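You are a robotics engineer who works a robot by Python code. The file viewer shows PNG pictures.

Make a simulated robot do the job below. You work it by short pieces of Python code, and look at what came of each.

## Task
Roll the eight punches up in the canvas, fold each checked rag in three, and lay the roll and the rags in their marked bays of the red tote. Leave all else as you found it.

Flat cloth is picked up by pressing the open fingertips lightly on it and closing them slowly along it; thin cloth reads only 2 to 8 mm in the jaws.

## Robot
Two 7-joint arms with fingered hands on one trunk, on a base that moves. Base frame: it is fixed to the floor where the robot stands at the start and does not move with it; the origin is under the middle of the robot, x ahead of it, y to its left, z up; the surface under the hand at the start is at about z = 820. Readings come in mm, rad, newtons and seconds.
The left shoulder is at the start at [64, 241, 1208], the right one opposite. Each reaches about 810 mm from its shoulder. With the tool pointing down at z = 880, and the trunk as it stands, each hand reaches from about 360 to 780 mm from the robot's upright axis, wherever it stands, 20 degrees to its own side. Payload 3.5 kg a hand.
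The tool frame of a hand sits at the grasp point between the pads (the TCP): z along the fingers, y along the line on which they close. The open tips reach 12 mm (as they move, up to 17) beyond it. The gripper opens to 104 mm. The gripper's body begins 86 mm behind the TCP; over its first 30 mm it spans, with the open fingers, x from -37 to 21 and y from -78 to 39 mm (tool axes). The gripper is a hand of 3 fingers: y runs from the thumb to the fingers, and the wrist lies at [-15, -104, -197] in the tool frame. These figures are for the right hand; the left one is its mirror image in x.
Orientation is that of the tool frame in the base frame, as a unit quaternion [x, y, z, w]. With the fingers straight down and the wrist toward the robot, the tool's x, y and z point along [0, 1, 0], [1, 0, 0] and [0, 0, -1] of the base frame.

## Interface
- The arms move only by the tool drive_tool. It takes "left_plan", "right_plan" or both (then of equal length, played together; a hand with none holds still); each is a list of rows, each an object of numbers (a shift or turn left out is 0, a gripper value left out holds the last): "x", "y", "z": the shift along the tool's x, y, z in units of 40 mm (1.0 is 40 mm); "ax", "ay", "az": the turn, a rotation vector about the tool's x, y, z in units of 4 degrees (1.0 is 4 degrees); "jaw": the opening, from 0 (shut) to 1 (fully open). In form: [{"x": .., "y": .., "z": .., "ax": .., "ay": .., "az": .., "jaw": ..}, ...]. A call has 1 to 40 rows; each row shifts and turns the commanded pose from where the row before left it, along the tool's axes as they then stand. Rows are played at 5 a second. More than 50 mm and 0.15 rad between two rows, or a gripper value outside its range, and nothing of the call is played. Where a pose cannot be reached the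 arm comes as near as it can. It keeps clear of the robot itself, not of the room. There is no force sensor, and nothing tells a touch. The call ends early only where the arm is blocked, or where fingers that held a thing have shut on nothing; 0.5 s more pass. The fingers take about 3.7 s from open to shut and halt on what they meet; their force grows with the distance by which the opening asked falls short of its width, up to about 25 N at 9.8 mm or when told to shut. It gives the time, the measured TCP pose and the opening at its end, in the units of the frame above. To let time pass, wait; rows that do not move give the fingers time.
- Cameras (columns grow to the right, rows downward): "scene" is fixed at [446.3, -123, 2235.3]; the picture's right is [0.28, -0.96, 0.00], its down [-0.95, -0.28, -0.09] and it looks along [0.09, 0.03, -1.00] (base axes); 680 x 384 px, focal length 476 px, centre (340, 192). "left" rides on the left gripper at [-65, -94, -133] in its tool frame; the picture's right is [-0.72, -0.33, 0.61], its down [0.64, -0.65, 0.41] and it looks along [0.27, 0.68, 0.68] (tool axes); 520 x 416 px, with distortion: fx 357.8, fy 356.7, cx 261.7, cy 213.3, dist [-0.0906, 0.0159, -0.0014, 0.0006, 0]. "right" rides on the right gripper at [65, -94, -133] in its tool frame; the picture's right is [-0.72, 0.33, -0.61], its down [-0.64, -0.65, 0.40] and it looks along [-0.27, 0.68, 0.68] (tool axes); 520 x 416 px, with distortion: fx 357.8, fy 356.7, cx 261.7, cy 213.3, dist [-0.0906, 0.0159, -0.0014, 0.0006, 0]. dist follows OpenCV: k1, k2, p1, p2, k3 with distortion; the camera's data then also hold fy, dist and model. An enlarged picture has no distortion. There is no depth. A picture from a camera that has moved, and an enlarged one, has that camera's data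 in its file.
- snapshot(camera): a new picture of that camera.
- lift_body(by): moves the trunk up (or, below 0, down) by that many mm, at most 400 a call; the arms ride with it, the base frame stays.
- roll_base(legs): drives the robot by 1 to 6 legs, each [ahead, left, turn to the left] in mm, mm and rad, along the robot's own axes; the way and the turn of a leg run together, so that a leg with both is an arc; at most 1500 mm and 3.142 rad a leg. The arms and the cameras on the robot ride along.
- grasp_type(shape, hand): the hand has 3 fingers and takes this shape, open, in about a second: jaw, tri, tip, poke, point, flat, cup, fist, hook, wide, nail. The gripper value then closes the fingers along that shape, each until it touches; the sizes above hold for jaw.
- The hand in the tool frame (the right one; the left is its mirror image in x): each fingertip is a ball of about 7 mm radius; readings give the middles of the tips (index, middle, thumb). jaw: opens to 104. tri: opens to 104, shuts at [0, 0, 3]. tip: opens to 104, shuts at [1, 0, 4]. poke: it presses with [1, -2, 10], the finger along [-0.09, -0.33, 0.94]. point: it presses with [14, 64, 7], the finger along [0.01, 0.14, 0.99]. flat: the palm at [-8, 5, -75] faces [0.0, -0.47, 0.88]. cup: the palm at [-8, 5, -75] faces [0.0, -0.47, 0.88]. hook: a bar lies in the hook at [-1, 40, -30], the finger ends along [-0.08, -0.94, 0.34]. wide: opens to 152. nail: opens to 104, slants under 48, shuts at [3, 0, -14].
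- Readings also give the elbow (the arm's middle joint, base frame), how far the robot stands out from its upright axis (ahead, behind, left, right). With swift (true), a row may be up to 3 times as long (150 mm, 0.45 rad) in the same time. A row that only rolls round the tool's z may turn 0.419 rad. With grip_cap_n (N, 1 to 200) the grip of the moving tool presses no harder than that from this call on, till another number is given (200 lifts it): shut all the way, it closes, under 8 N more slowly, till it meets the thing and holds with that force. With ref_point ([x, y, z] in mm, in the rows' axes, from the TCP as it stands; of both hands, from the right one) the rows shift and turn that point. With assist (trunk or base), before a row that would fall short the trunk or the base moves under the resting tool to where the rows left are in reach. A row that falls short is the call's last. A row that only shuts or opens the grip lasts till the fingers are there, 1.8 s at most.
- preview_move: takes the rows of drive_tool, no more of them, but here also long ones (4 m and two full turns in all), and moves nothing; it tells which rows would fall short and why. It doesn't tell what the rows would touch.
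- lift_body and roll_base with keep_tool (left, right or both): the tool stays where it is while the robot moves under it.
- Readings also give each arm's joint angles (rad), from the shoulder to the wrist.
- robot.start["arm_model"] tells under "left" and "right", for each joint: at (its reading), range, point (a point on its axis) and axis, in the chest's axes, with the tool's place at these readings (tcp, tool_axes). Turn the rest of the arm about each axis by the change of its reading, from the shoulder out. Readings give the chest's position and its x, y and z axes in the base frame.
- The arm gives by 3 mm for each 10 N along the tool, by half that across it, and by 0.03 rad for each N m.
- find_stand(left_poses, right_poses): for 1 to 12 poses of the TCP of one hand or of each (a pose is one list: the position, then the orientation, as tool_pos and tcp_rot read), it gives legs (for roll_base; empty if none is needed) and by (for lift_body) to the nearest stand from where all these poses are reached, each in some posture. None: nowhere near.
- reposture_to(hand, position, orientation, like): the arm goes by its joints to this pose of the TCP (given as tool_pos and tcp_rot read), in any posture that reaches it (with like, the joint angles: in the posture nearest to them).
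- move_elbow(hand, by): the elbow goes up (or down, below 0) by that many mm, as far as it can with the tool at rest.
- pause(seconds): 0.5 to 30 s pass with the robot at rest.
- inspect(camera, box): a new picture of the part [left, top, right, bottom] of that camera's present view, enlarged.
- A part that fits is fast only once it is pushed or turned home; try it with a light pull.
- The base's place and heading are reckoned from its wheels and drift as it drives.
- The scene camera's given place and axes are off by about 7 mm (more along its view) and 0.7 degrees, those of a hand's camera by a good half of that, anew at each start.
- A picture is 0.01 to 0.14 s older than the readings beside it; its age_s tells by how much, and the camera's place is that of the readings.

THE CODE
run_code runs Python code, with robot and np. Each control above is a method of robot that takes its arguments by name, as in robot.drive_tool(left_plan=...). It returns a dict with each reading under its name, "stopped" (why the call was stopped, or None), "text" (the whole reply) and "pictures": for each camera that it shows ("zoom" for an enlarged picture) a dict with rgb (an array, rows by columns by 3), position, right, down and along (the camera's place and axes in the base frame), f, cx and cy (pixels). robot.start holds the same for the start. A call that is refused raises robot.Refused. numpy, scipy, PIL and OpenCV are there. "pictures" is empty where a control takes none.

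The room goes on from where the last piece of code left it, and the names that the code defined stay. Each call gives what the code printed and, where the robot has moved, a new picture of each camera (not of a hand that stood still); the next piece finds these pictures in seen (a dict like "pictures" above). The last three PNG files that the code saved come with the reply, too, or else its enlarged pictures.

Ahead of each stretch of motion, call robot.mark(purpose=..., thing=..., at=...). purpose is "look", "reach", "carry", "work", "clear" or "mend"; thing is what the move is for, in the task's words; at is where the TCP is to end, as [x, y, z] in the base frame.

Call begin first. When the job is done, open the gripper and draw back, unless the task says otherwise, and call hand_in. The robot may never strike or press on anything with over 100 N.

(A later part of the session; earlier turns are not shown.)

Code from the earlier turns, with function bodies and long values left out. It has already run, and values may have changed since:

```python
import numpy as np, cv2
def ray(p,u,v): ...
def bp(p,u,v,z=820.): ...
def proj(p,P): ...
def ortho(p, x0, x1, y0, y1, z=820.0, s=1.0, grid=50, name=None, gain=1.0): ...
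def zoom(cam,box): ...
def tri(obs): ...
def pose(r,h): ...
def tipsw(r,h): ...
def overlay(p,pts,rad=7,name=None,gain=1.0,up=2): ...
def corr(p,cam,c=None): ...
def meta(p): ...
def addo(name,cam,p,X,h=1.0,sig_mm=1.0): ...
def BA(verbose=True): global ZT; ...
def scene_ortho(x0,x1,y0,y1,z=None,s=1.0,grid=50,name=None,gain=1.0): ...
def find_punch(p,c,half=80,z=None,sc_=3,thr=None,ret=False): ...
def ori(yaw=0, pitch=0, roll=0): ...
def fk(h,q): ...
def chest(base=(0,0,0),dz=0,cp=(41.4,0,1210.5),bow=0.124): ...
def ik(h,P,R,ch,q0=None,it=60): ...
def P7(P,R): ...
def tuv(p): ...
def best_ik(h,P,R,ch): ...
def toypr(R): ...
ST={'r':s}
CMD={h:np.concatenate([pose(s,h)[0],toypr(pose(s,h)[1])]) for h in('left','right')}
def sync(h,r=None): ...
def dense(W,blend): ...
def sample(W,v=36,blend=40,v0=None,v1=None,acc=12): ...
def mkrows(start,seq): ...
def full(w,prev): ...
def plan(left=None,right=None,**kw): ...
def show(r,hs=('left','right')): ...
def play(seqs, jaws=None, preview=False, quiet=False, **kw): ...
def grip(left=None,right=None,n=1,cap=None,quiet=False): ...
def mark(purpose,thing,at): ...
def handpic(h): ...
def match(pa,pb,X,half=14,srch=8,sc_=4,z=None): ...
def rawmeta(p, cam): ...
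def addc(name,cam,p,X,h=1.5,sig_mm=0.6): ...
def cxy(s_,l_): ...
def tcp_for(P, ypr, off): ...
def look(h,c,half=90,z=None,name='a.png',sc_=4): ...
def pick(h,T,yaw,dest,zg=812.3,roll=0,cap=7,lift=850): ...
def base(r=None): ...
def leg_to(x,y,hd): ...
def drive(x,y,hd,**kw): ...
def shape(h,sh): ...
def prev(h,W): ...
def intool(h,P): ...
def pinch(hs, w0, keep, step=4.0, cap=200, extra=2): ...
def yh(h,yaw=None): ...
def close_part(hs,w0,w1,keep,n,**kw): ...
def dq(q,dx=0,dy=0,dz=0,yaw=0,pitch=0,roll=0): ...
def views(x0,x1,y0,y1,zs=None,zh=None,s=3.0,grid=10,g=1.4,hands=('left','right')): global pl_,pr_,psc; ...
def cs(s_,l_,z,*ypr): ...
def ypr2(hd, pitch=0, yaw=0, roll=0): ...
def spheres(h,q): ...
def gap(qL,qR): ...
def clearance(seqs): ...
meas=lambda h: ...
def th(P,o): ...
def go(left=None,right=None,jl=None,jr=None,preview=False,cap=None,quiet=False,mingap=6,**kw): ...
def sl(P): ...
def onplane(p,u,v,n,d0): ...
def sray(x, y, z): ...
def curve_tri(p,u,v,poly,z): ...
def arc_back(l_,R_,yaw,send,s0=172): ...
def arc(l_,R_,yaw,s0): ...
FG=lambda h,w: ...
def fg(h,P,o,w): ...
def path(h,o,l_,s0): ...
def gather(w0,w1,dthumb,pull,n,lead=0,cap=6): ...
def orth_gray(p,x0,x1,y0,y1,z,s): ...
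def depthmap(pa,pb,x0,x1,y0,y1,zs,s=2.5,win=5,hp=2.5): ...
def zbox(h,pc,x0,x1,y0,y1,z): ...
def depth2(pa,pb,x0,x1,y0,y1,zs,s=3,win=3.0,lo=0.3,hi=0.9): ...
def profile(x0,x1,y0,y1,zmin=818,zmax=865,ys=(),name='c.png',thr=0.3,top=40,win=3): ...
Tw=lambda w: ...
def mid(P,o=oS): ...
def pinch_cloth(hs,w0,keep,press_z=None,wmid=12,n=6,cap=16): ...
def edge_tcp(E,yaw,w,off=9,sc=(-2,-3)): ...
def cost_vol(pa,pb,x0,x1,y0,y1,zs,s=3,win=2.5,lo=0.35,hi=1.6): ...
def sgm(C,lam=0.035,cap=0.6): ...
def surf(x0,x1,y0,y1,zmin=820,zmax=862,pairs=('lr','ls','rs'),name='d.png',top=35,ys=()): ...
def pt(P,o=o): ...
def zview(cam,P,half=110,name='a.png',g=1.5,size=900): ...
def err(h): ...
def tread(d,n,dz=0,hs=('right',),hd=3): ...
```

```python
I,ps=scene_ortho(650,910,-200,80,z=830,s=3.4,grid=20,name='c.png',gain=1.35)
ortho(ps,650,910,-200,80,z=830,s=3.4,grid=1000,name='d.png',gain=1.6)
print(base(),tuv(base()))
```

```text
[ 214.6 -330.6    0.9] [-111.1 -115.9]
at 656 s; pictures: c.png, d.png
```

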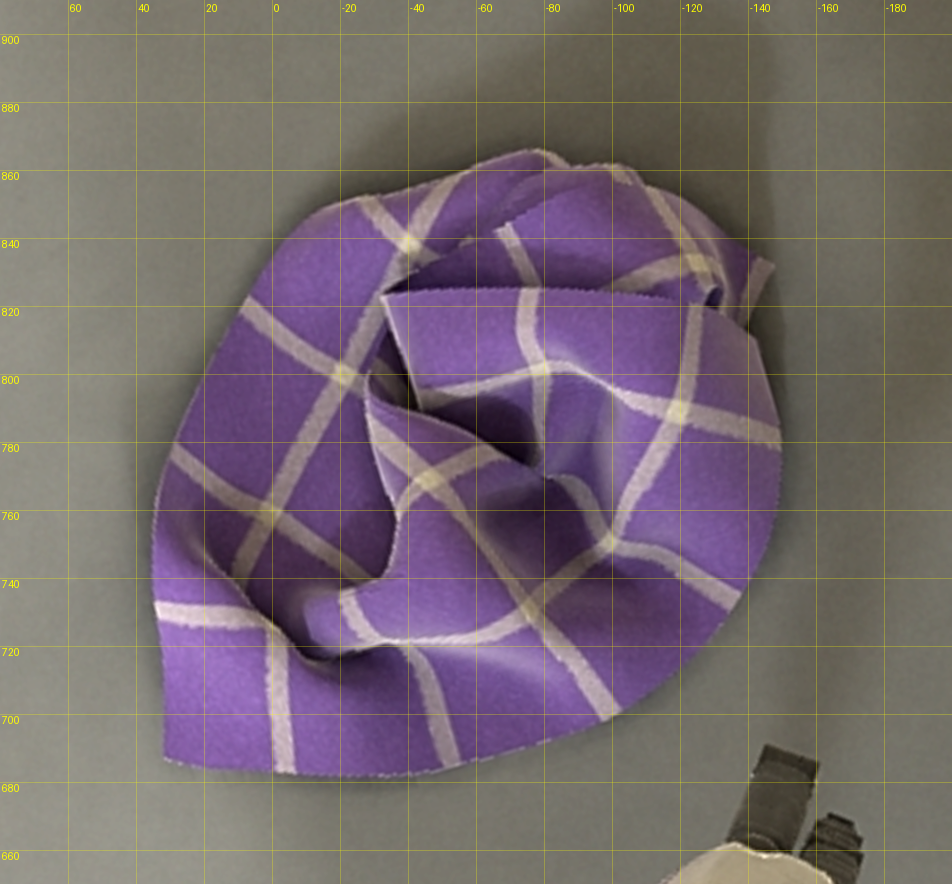

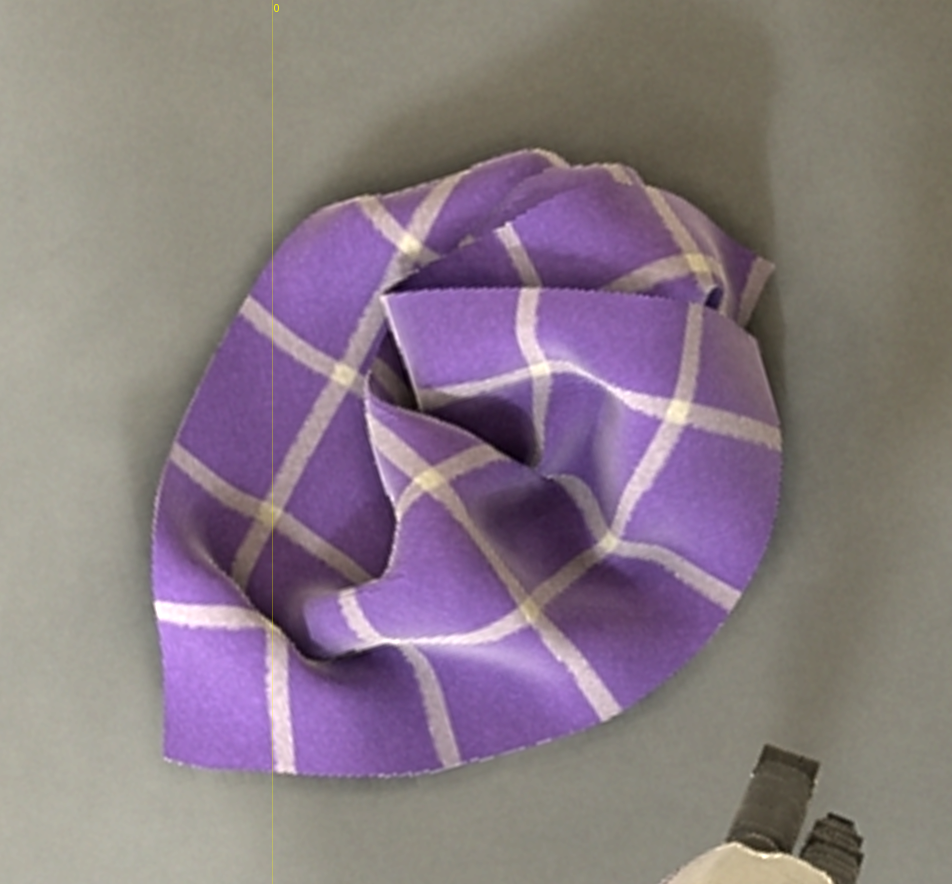

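```python
def b2w(f,l,z,yaw=0,pitch=0,roll=0,B=None):
    B=base() if B is None else B; a=np.radians(B[2])
    return [B[0]+f*np.cos(a)-l*np.sin(a),B[1]+f*np.sin(a)+l*np.cos(a),z,B[2]+yaw,pitch,roll]
mark('clear','canvas roll',b2w(400,-117,905))
qL=b2w(400,117,905); qR=b2w(400,-117,905)
go(left=[CMD['left'],qL],right=[dq(CMD['right'],-5,0,40),qR],jl={2:24},jr={5:24},v=45,cap=16)
print(ST['r']['stands out'])
```

```text
L t 658.0 pos [ 612.6 -208.2  905.2] ypr [ 1.1 -0.2  0. ] err [-0.1 -1.   0.2] w 24.6 el [524.0, 80.0, 1153.0] q [1.5, 0.66, -1.82, 2.36, 0.57, -1.56, 1.8]
R t 658.0 pos [ 615.9 -441.4  905.9] ypr [1.  0.  0.3] err [-0.5 -0.2  0.9] w 26.8 el [460.0, -718.0, 1011.0] q [0.79, 0.61, -1.08, 2.37, 0.3, -1.81, 1.23]
[460.0, 240.0, 470.0, 460.0]
at 658 s; pictures: scene, right, left
```

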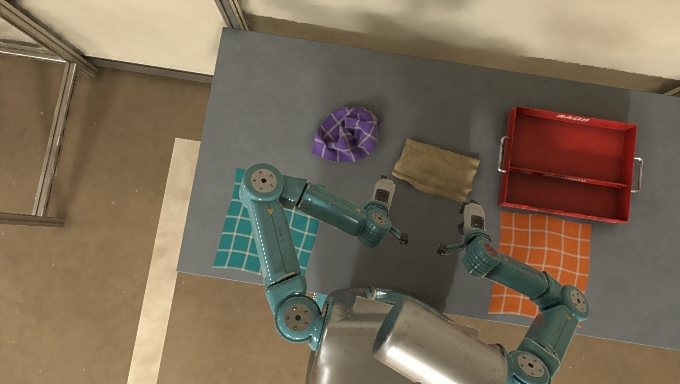

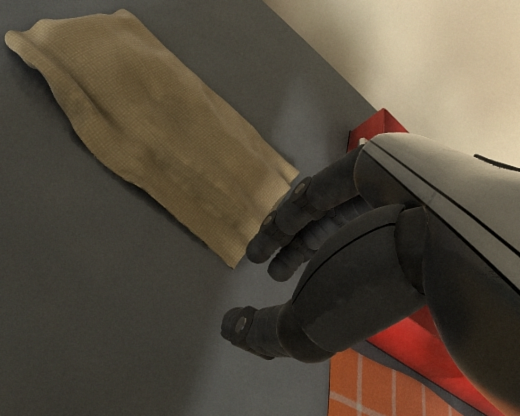

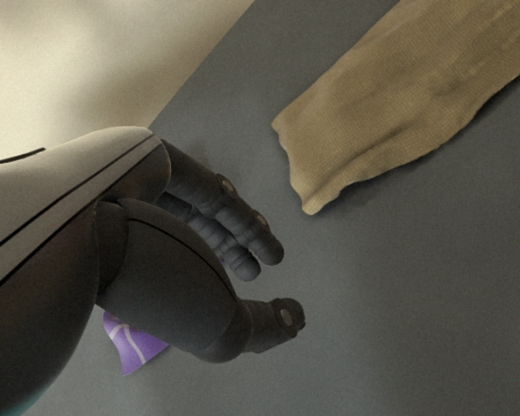

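```python
views(640,860,-500,-190,zs=835,zh=835,s=3,grid=20)
```

```text
[ 520.9 -273.9 1037.9] [ 516.9 -376.5 1043.4]
at 658 s; pictures: c.png, a.png, b.png
```

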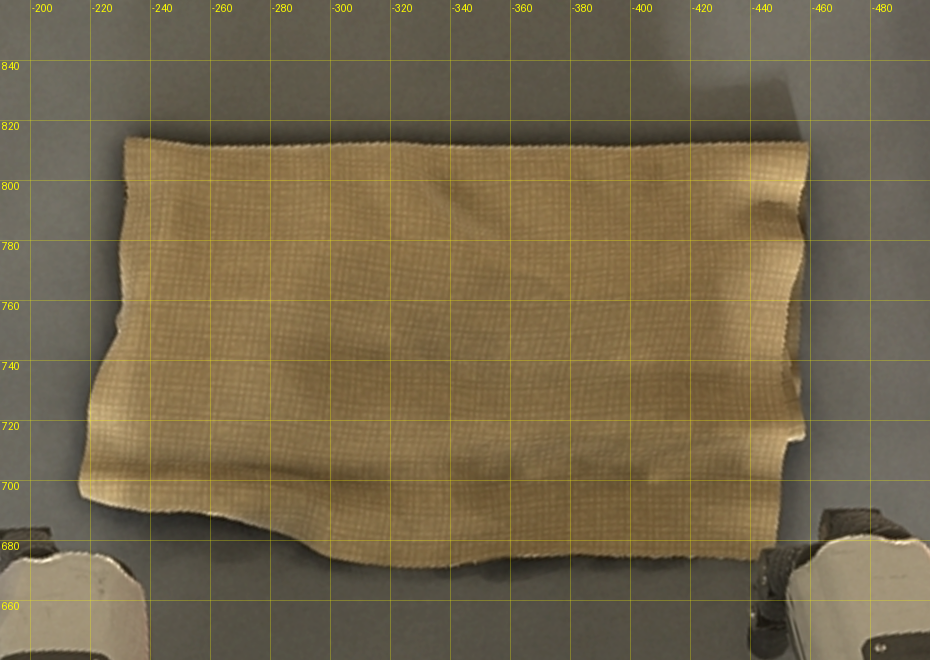

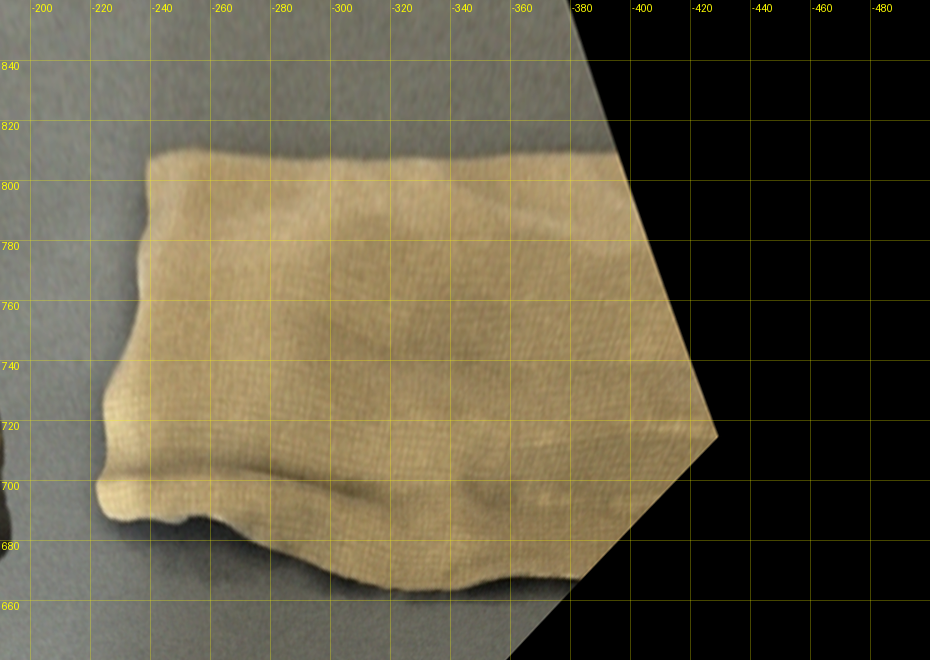

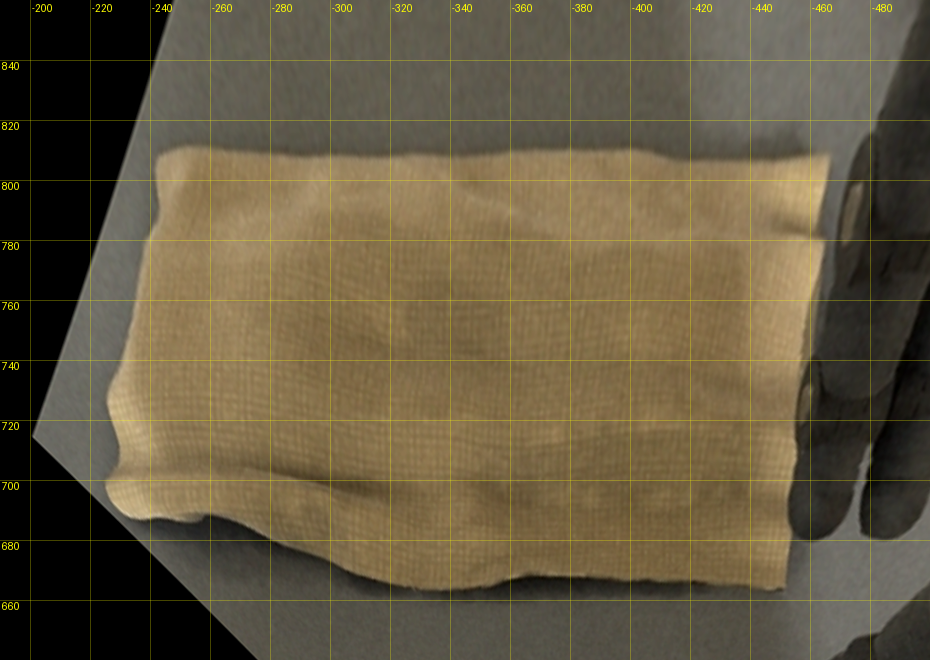

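```python
hd=4.9; C=np.array([292,73.5])+[-2,-3]; n=np.array([np.cos(np.radians(hd)),np.sin(np.radians(hd))])
B=C-372*n; print(B)
mark('reach','green rag',[*(B+400*n),905])
drive(B[0],B[1],hd)
views(240,660,-140,300,s=2,grid=20)
```

```text
[-80.6  38.7]
base [-81.8  38.9   4.8] uv [-351.7  292.1] chest [-37.1, 43.7, 1211.3]
L t 660.7 pos [304.9 187.5 905. ] ypr [ 4.8 -0.  -0.2] err [0. 0. 0.] w 23.6 el [198.0, 468.0, 1153.0] q [1.5, 0.66, -1.82, 2.36, 0.56, -1.56, 1.8]
R t 660.7 pos [324.2 -45.1 906.3] ypr [4.8 0.  0.2] err [0. 0. 0.] w 23.2 el [188.0, -332.0, 1011.0] q [0.79, 0.61, -1.08, 2.37, 0.3, -1.81, 1.23]
[ 217.7  115.8 1037.8] [ 221.2   13.5 1043.5]
at 661 s; pictures: scene, right, left, c.png, a.png, b.png
```

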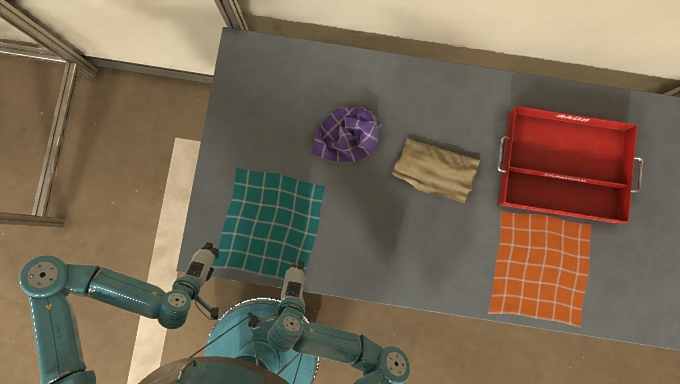

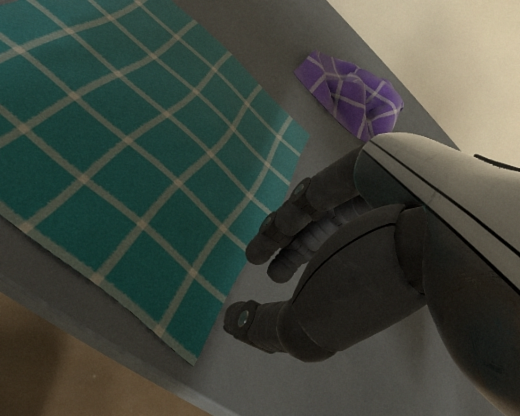

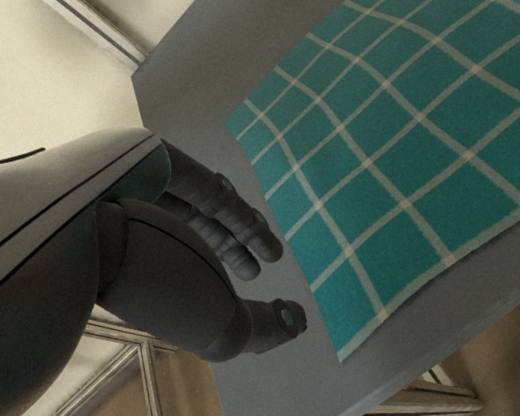

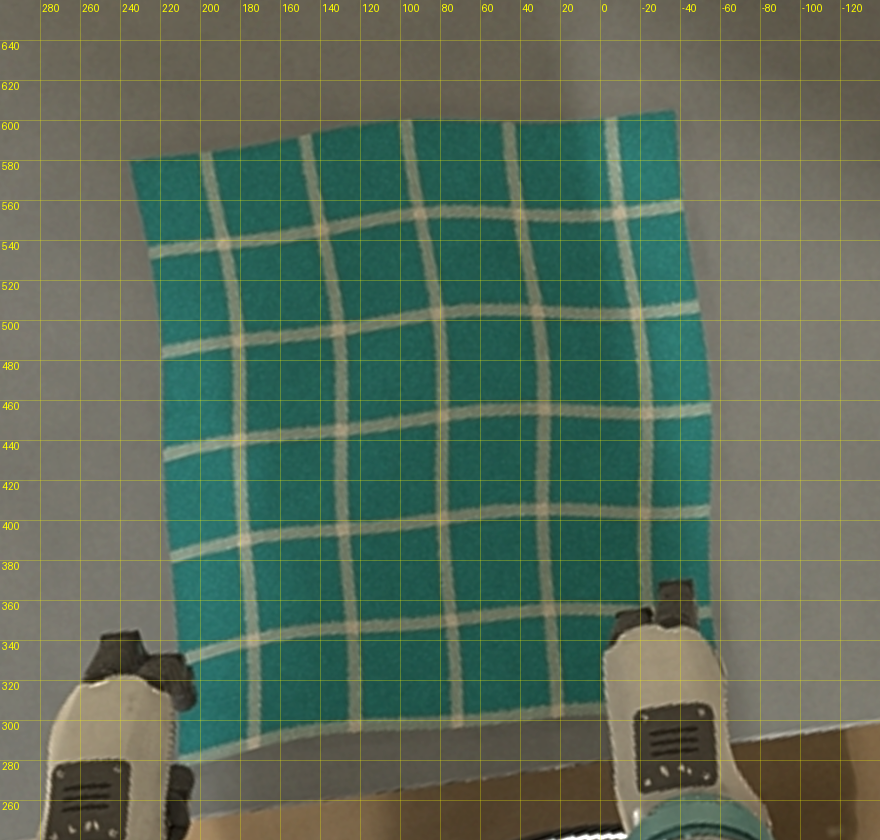

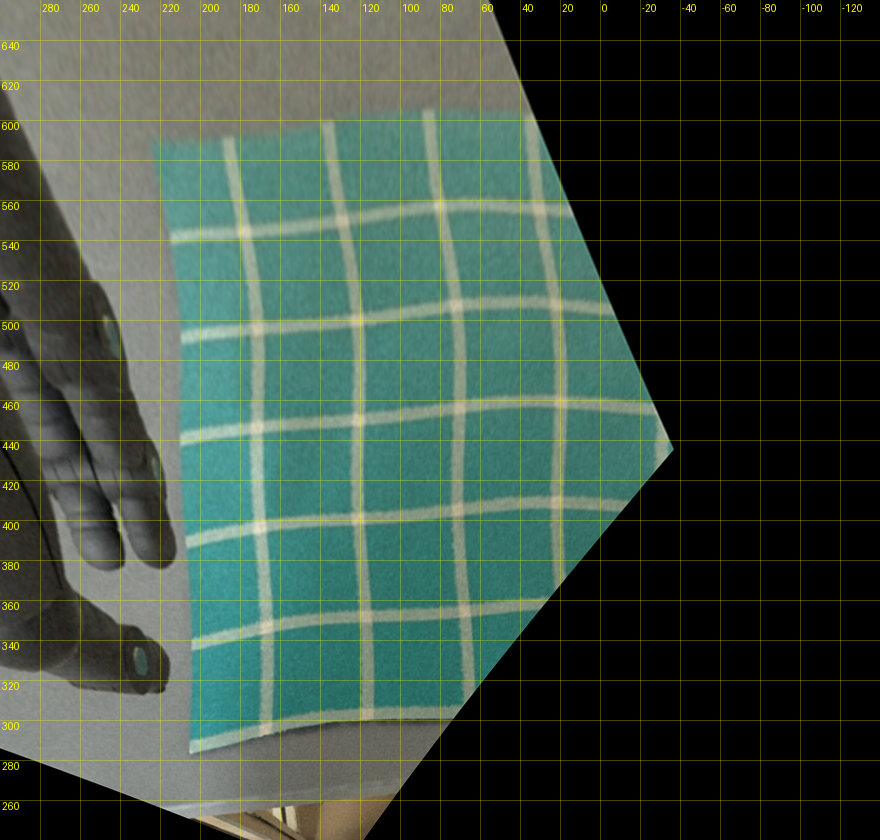

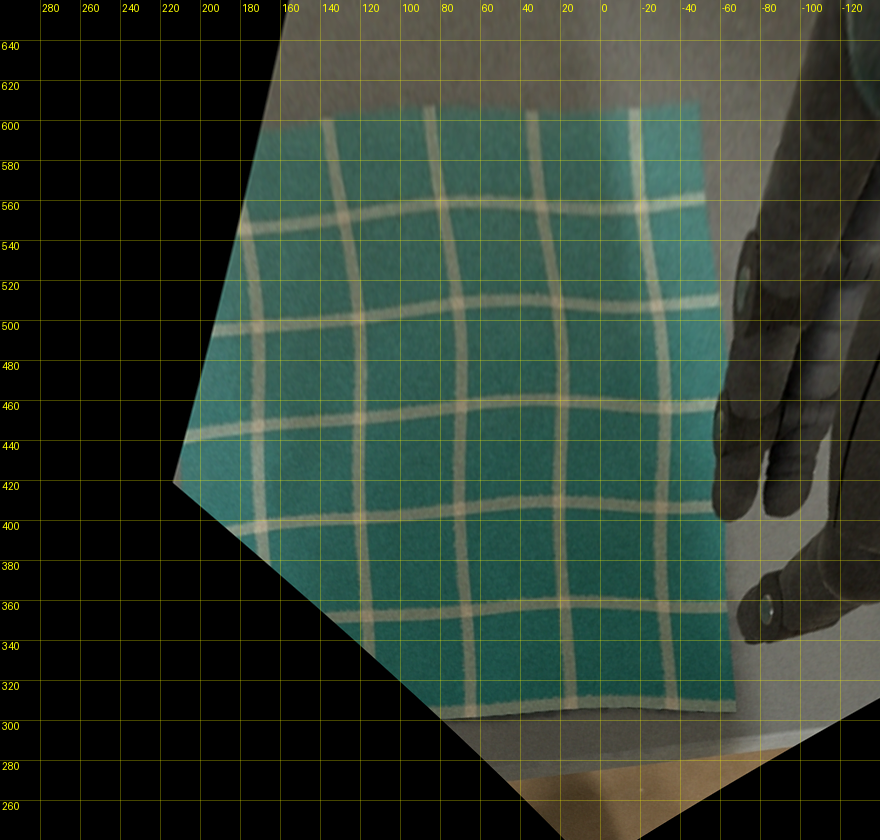

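```python
I,_=scene_ortho(640,860,-500,-190,z=835,s=3,grid=20,name='d.png',gain=1.1)
EL=[288,187]; ER=[304.5,-50]
tl=edge_tcp(EL,5,24,sc=(0,0)); tr=edge_tcp(ER,5,24,sc=(0,0)); print(tl,tr)
mark('reach','green rag',[*tl,830])
go(left=[[*tl,850,5,0,0],[*tl,829.8,5,0,0]],right=[[*tr,850,5,0,0],[*tr,829.8,5,0,0]],v=30)
for h in('left','right'): print(tipsw(ST['r'],h))
```

```text
[299. 188.] [315.5 -49. ]
L t 662.1 pos [301.  186.4 832.7] ypr [ 4.8  0.2 -0.1] err [ 2.  -1.6  2.9] w 24.0 el [191.0, 460.0, 1112.0] q [1.35, 0.64, -1.93, 2.24, 0.34, -1.47, 1.84]
R t 662.1 pos [317.4 -50.  832.2] ypr [4.8 0.3 0.3] err [ 1.9 -1.   2.4] w 23.2 el [154.0, -346.0, 993.0] q [0.64, 0.65, -1.18, 2.25, 0.11, -1.59, 1.26]
[[318.7 181.8 829.1]
 [318.5 198.3 828.7]
 [280.9 184.7 829.6]]
[[334.6 -42.8 828.5]
 [336.9 -58.7 827.5]
 [297.6 -51.5 828.6]]
at 662 s; pictures: scene, right, left, d.png
```

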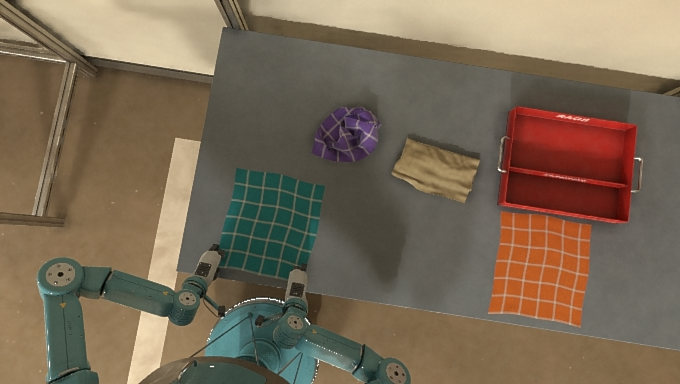

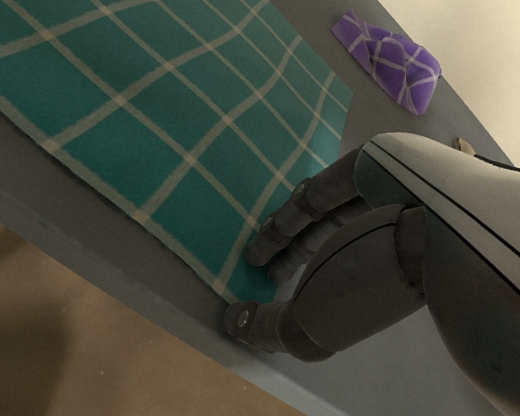

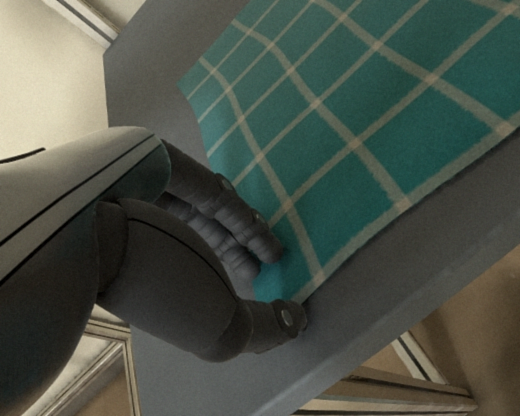

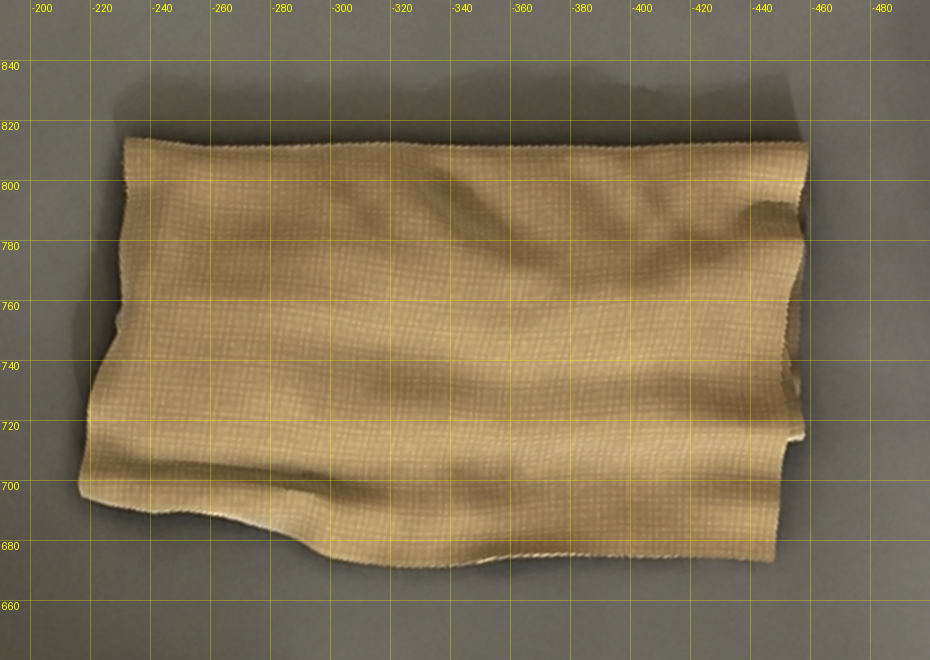

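```python
mark('work','green rag',[470,200,845])
HS=['left','right']
pinch_cloth(HS,24,{'left':-0.5,'right':-0.5},n=4)
def raw2(half=None):
    for h,nm in(('left','a.png'),('right','b.png')):
        zview(h,ST['r'][h+'_tool_pos'],half or 90,nm,g=1.7,size=700)
raw2()
```

```text
[[-5.0, 9.9, 2.2], [11.2, 11.3, 2.3], [-0.6, -3.1, 0.3]]
[[5.8, 10.5, 3.9], [-10.8, 10.0, 1.7], [0.5, -3.6, -0.1]]
L t 664.9 pos [298.2 185.6 833.2] ypr [ 4.8  0.1 -0.1] err [ 2.2 -2.1  1.9] w 6.8 el [190.0, 460.0, 1111.0] q [1.35, 0.64, -1.93, 2.24, 0.34, -1.48, 1.85]
R t 664.9 pos [314. -50. 832.] ypr [4.9 0.1 0.2] err [ 1.5 -0.7  0.7] w 6.0 el [153.0, -346.0, 992.0] q [0.64, 0.65, -1.18, 2.26, 0.11, -1.6, 1.27]
[[-5.4, 8.5, 2.7], [11.0, 7.1, 2.4], [-0.6, -3.1, 0.3]]
[[6.4, 7.3, 3.5], [-11.6, 5.4, 1.3], [-0.1, -4.1, 1.2]]
left [np.float64(181.5465499974187), np.float64(211.61546925533196), np.float64(361.5465499974187), np.float64(355.61546925533196)] (417, 520, 3) 1.3461538461538463
right [np.float64(168.15437240832125), np.float64(212.3550902191579), np.float64(348.15437240832125), np.float64(356.3550902191579)] (417, 520, 3) 1.3461538461538463
at 665 s; pictures: scene, right, left, a.png, b.png
```

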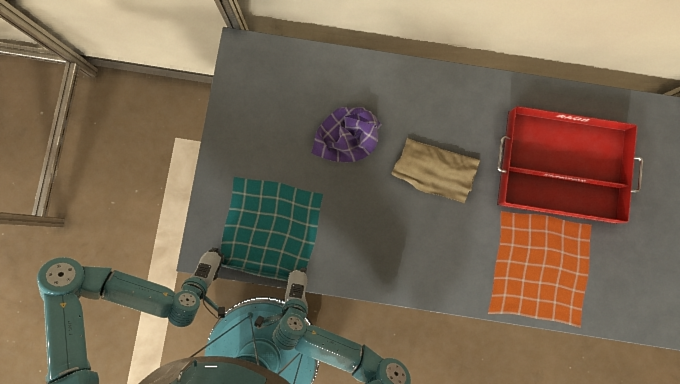

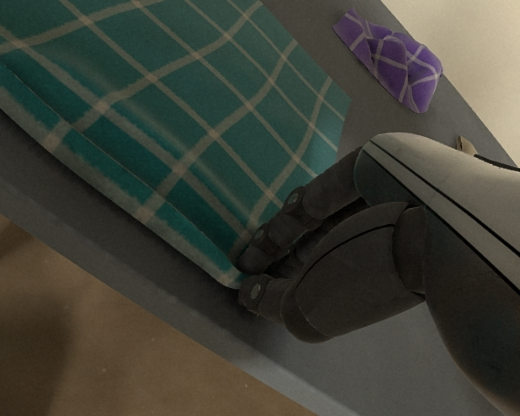

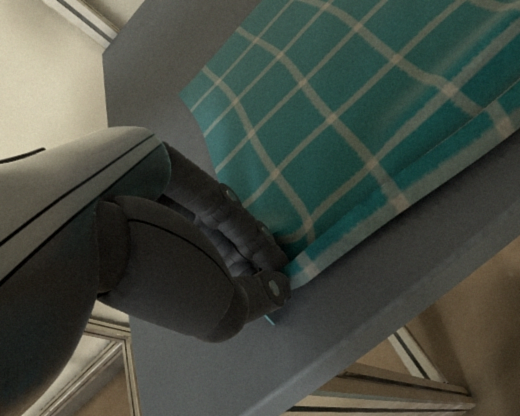

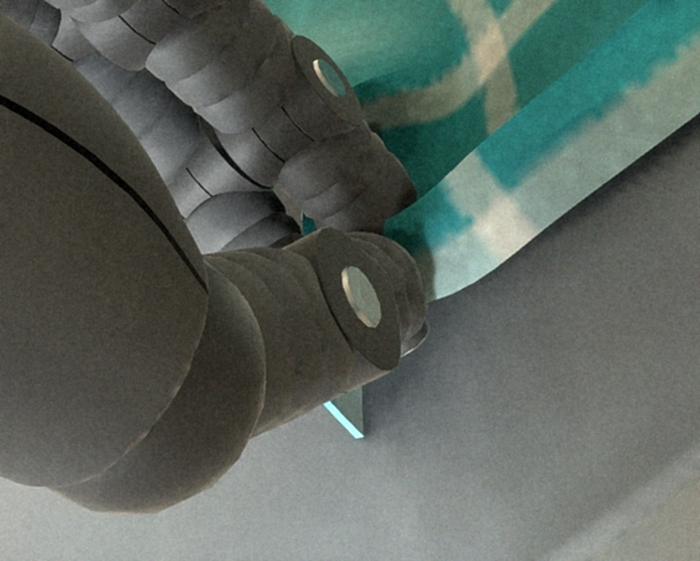

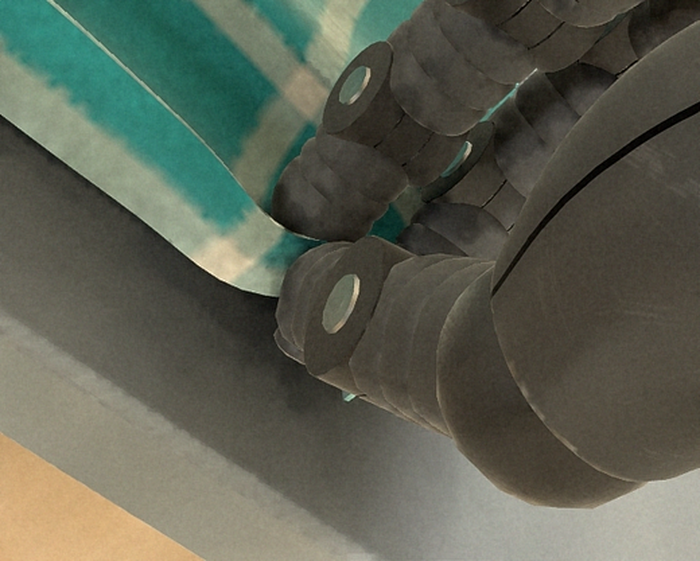

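```python
def arc(h,d,hd,H=48,z1=842,p1=-28,back=0):
    q=CMD[h].copy(); u=np.array([np.cos(np.radians(hd)),np.sin(np.radians(hd))]); W=[]
    for f,hz,pf in((0.08,0.45,0.1),(0.3,0.9,0.35),(0.55,1.0,0.6),(0.85,0.75,0.9)):
        W.append([*(q[:2]+u*d*f),832+H*hz,q[3],q[4]+(p1-q[4])*pf,q[5]])
    W.append([*(q[:2]+u*d),z1,q[3],p1,q[5]]); return W
I,_=scene_ortho(240,660,-140,300,s=2,grid=20,name='d.png',gain=1.3)
WL=arc('left',138,4.9); WR=arc('right',138,4.9)
mark('work','green rag',WL[-1])
go(left=WL,right=WR,v=26)
views(240,660,-140,300,s=2,grid=20)
```

```text
L t 668.1 pos [435.6 199.2 841.3] ypr [  4.9 -28.   -0.1] err [ 2.1 -0.3 -0.7] w 4.0 el [236.0, 397.0, 1140.0] q [1.46, 0.4, -1.7, 1.3, 1.28, -1.22, 0.98]
R t 668.1 pos [451.5 -38.  841.2] ypr [  4.8 -28.    0. ] err [ 1.5 -0.5 -0.8] w 5.8 el [253.0, -247.0, 1044.0] q [1.04, 0.32, -0.98, 1.32, 0.77, -1.6, 0.76]
[ 420.5  134.  1003.3] [ 423.8   27.5 1008. ]
at 668 s; pictures: scene, right, left, c.png, a.png, b.png
```

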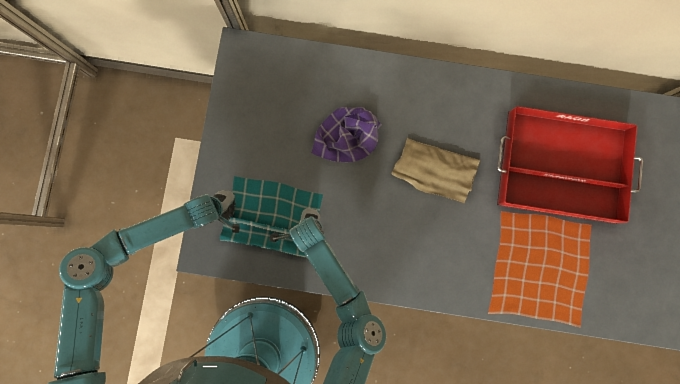

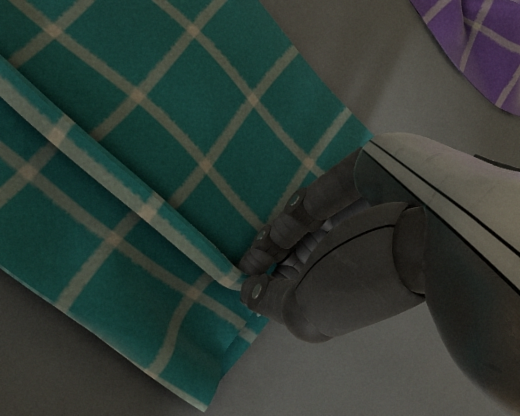

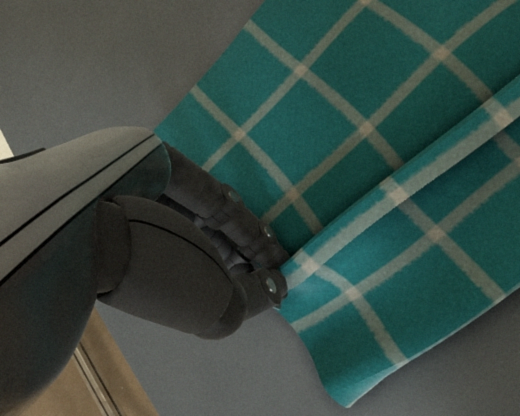

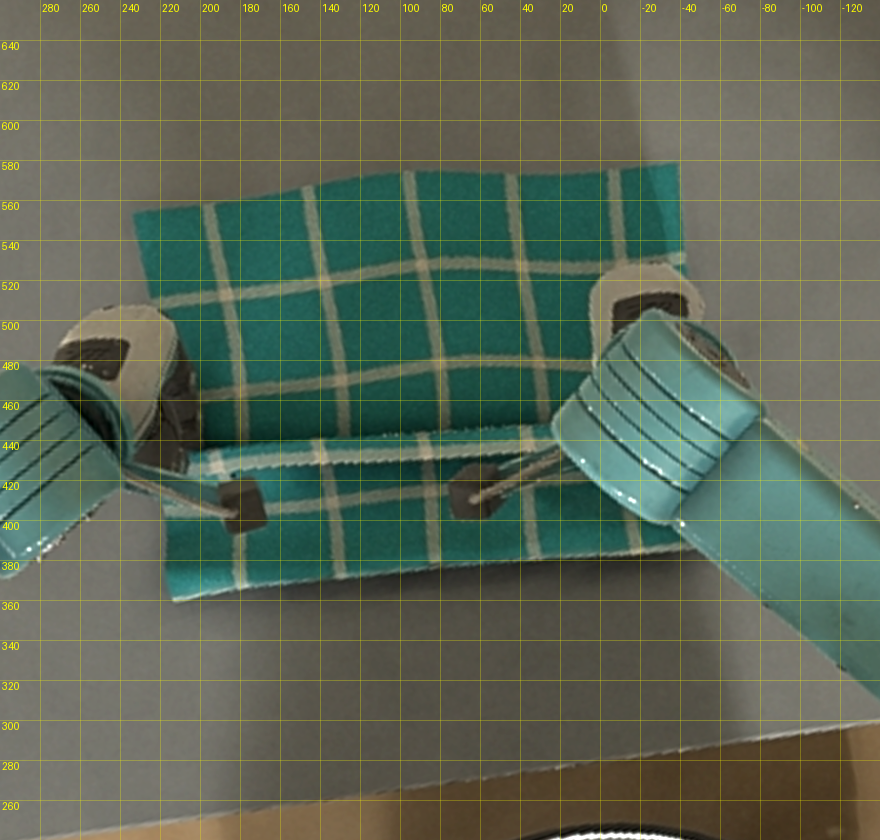

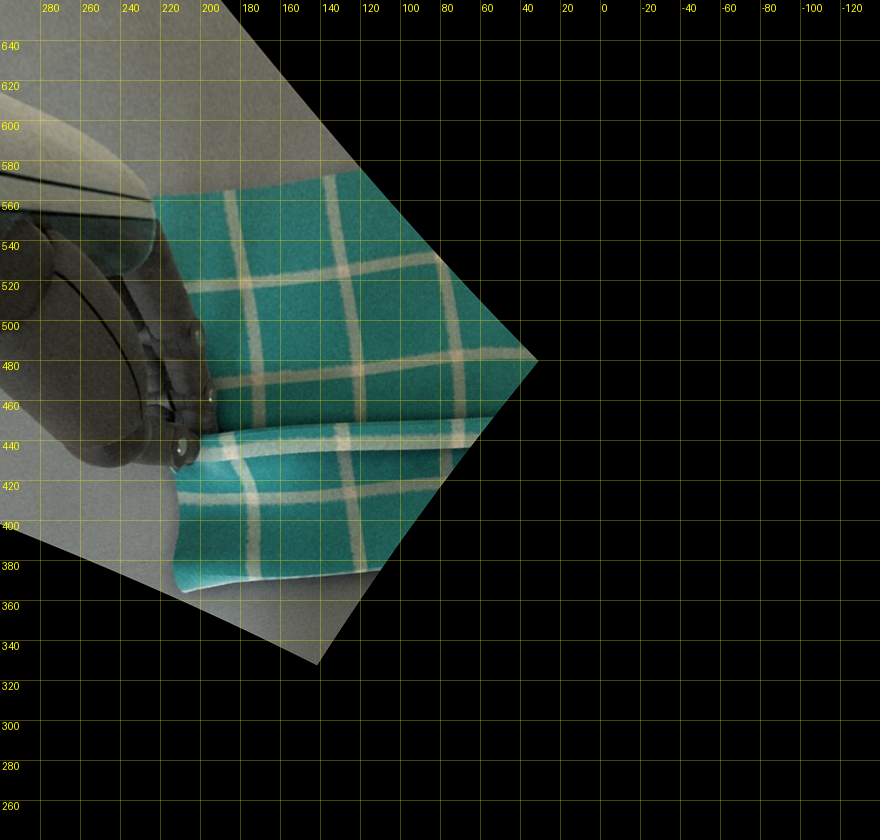

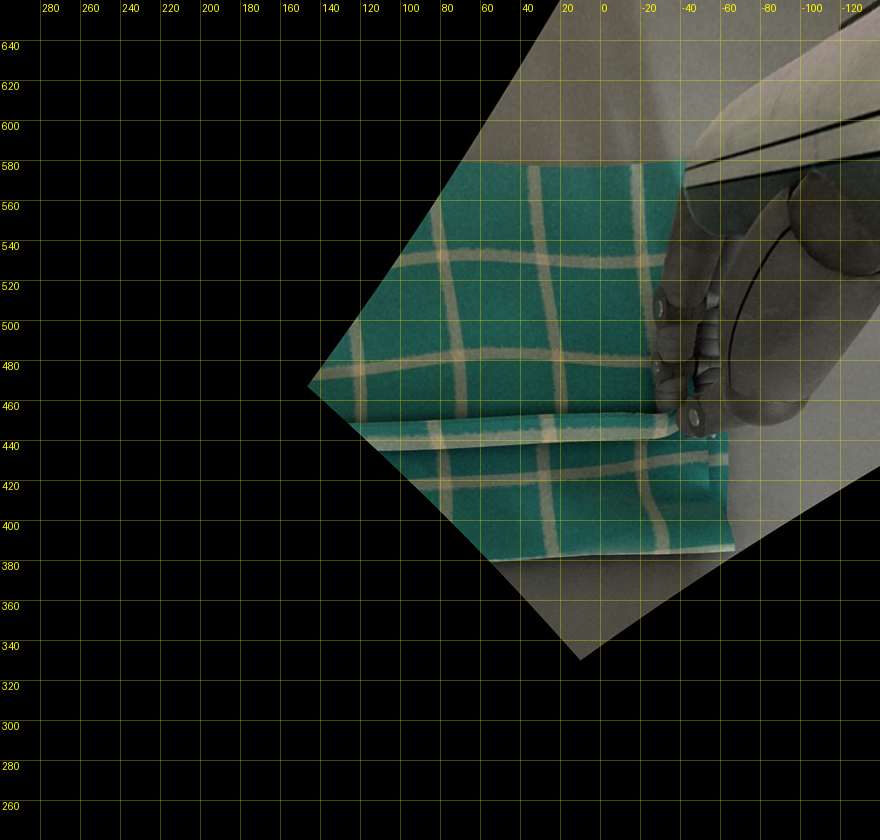

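```python
def THo(w): return [0,-(w/2+7),2.5]
def tip_pose(h,P,o,w,which):
    return np.array([*tcp_for(P,o,THo(w) if which=='t' else [0,w/2+7,3.5]),*o])
def tip_at(q,w,which): return q[:3]+ori(*q[3:]).apply(THo(w) if which=='t' else [0,w/2+7,3.5])
def release(hs,w1,p1,which,dP=(0,0,0),n=5,w0=3):
    seqs={};jaws={}
    for h in hs:
        q=CMD[h]; P0_=tip_at(q,w0,which); S=[]
        for k in range(1,n+1):
            f=k/n; S.append(tip_pose(h,P0_+np.array(dP)*f,(q[3],q[4]+(p1-q[4])*f,q[5]),w0+(w1-w0)*f,which))
        seqs[h]=np.array(S); jaws[h]={k:w0+(w1-w0)*(k+1)/n for k in range(n)}
    r=play(seqs,jaws)
    for h in hs: print(np.round(tipsw(r,h),0).tolist())
mark('clear','green rag',[470,200,845])
release(HS,30,-6,'t',dP=(0,0,-4))
views(300,620,-100,260,s=2.4,grid=20)
```

```text
L t 669.8 pos [448.5 201.2 839.7] ypr [ 5.  -6.2  0. ] err [ 1.6  0.5 -0.3] w 27.6 el [220.0, 430.0, 1140.0] q [1.46, 0.52, -1.79, 1.64, 0.78, -1.11, 1.4]
R t 669.8 pos [465.2 -37.1 839.6] ypr [ 4.9 -6.2 -0.1] err [ 1.8 -0.8 -0.4] w 28.4 el [225.0, -288.0, 1023.0] q [0.92, 0.45, -1.04, 1.66, 0.46, -1.41, 0.96]
[[470.0, 196.0, 833.0], [469.0, 214.0, 833.0], [425.0, 199.0, 839.0]]
[[486.0, -29.0, 834.0], [488.0, -46.0, 833.0], [442.0, -39.0, 839.0]]
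[376.3 130.5 981.7] [377.5  22.9 986.5]
at 670 s; pictures: scene, right, left, c.png, a.png, b.png
```

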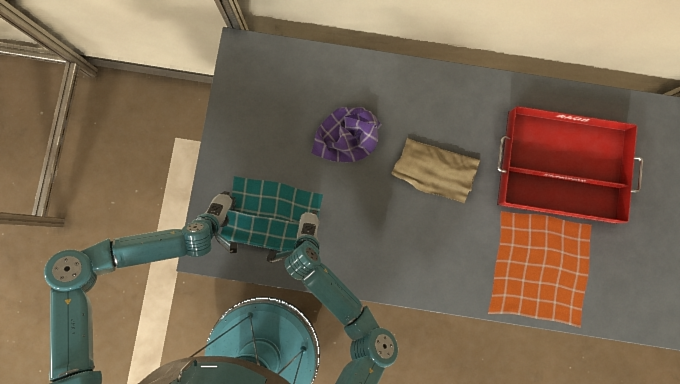

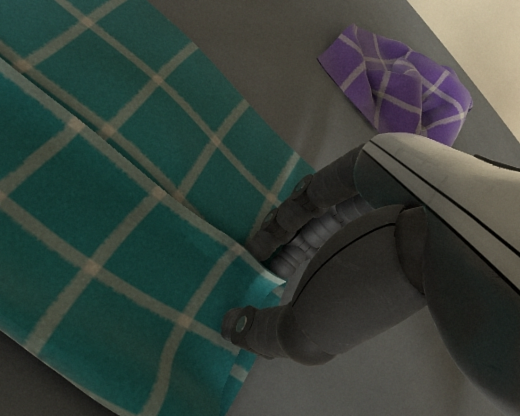

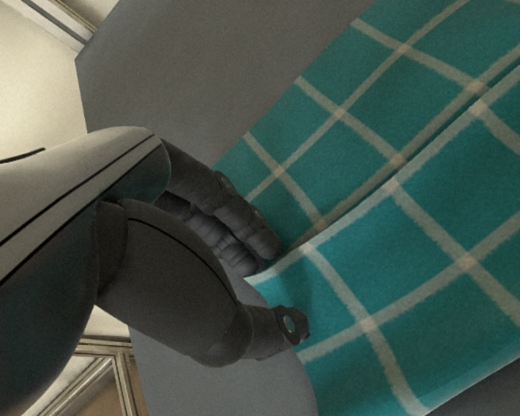

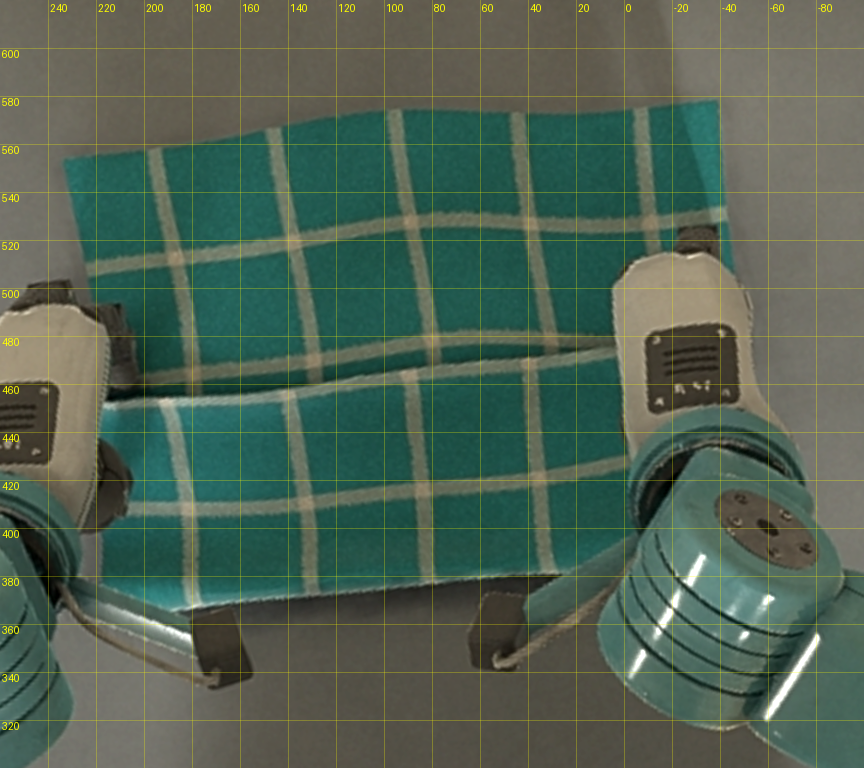

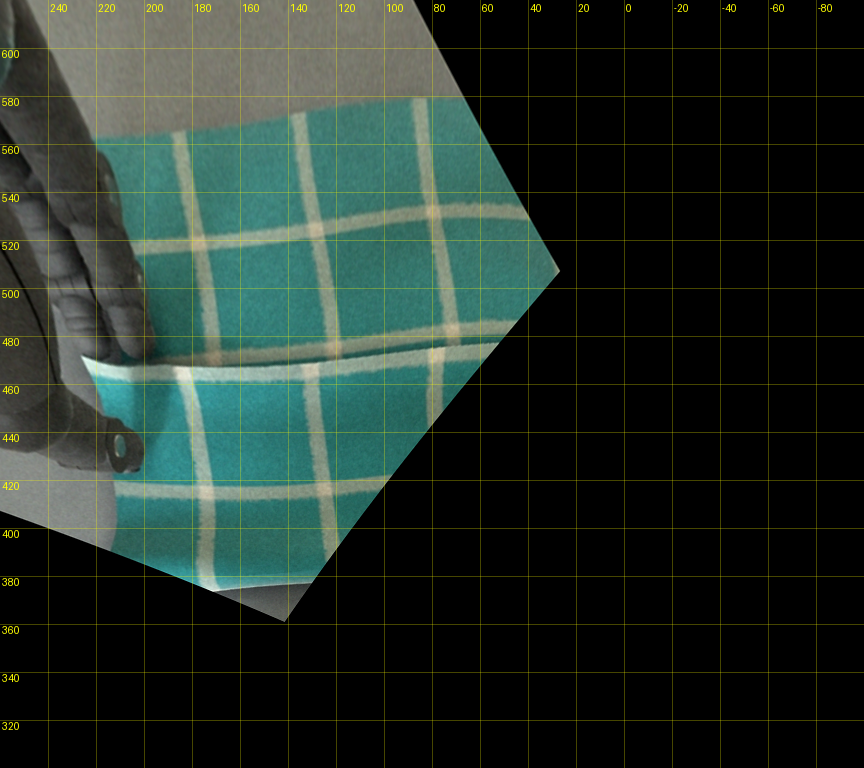

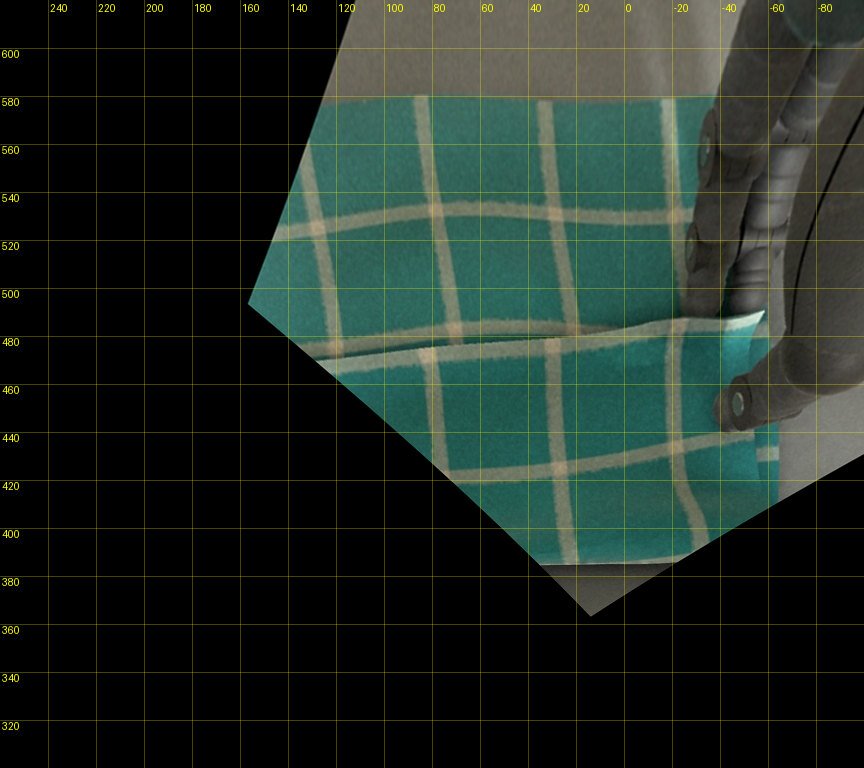

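```python
def nrm(hd): return np.array([np.cos(np.radians(hd)),np.sin(np.radians(hd))])
def far_tcp(E,yaw,w=24,off=9): return np.array(E,float)-nrm(yaw)*(w/2+8-off)
tl=far_tcp([563.5,204],5); tr=far_tcp([580,-29],5)
mark('reach','green rag',[*tl,830])
go(left=[dq(CMD['left'],25,2,10,0,3),[*(tl-[12,1]),858,5,0,0],[*tl,842,5,0,0],[*tl,830,5,0,0]],
   right=[dq(CMD['right'],25,2,10,0,3),[*(tr-[12,1]),858,5,0,0],[*tr,842,5,0,0],[*tr,829.6,5,0,0]],jl={3:24},jr={3:24},v=30,blend=20)
for h in HS: print(np.round(tipsw(ST['r'],h),1).tolist())
views(300,620,-100,260,s=2.4,grid=20)
```

```text
L t 671.6 pos [553.8 202.7 833.1] ypr [ 4.9 -0.1  0.2] err [ 1.3 -0.3  3.1] w 24.0 el [244.0, 370.0, 1128.0] q [1.44, 0.3, -1.76, 1.11, 0.83, -0.88, 1.18]
R t 671.6 pos [571.4 -30.7 832.7] ypr [ 4.9 -0.1  0.1] err [ 2.4 -0.7  3.1] w 24.8 el [255.0, -233.0, 1043.0] q [1.05, 0.27, -1.02, 1.14, 0.44, -1.1, 0.78]
[[573.3, 198.7, 828.8], [572.0, 215.3, 829.0], [534.2, 200.8, 831.0]]
[[590.2, -23.0, 828.0], [591.3, -39.8, 828.7], [552.4, -32.3, 828.9]]
[466.9 130.3 965.7] [468.5  27.9 970.2]
at 672 s; pictures: scene, right, left, c.png, a.png, b.png
```

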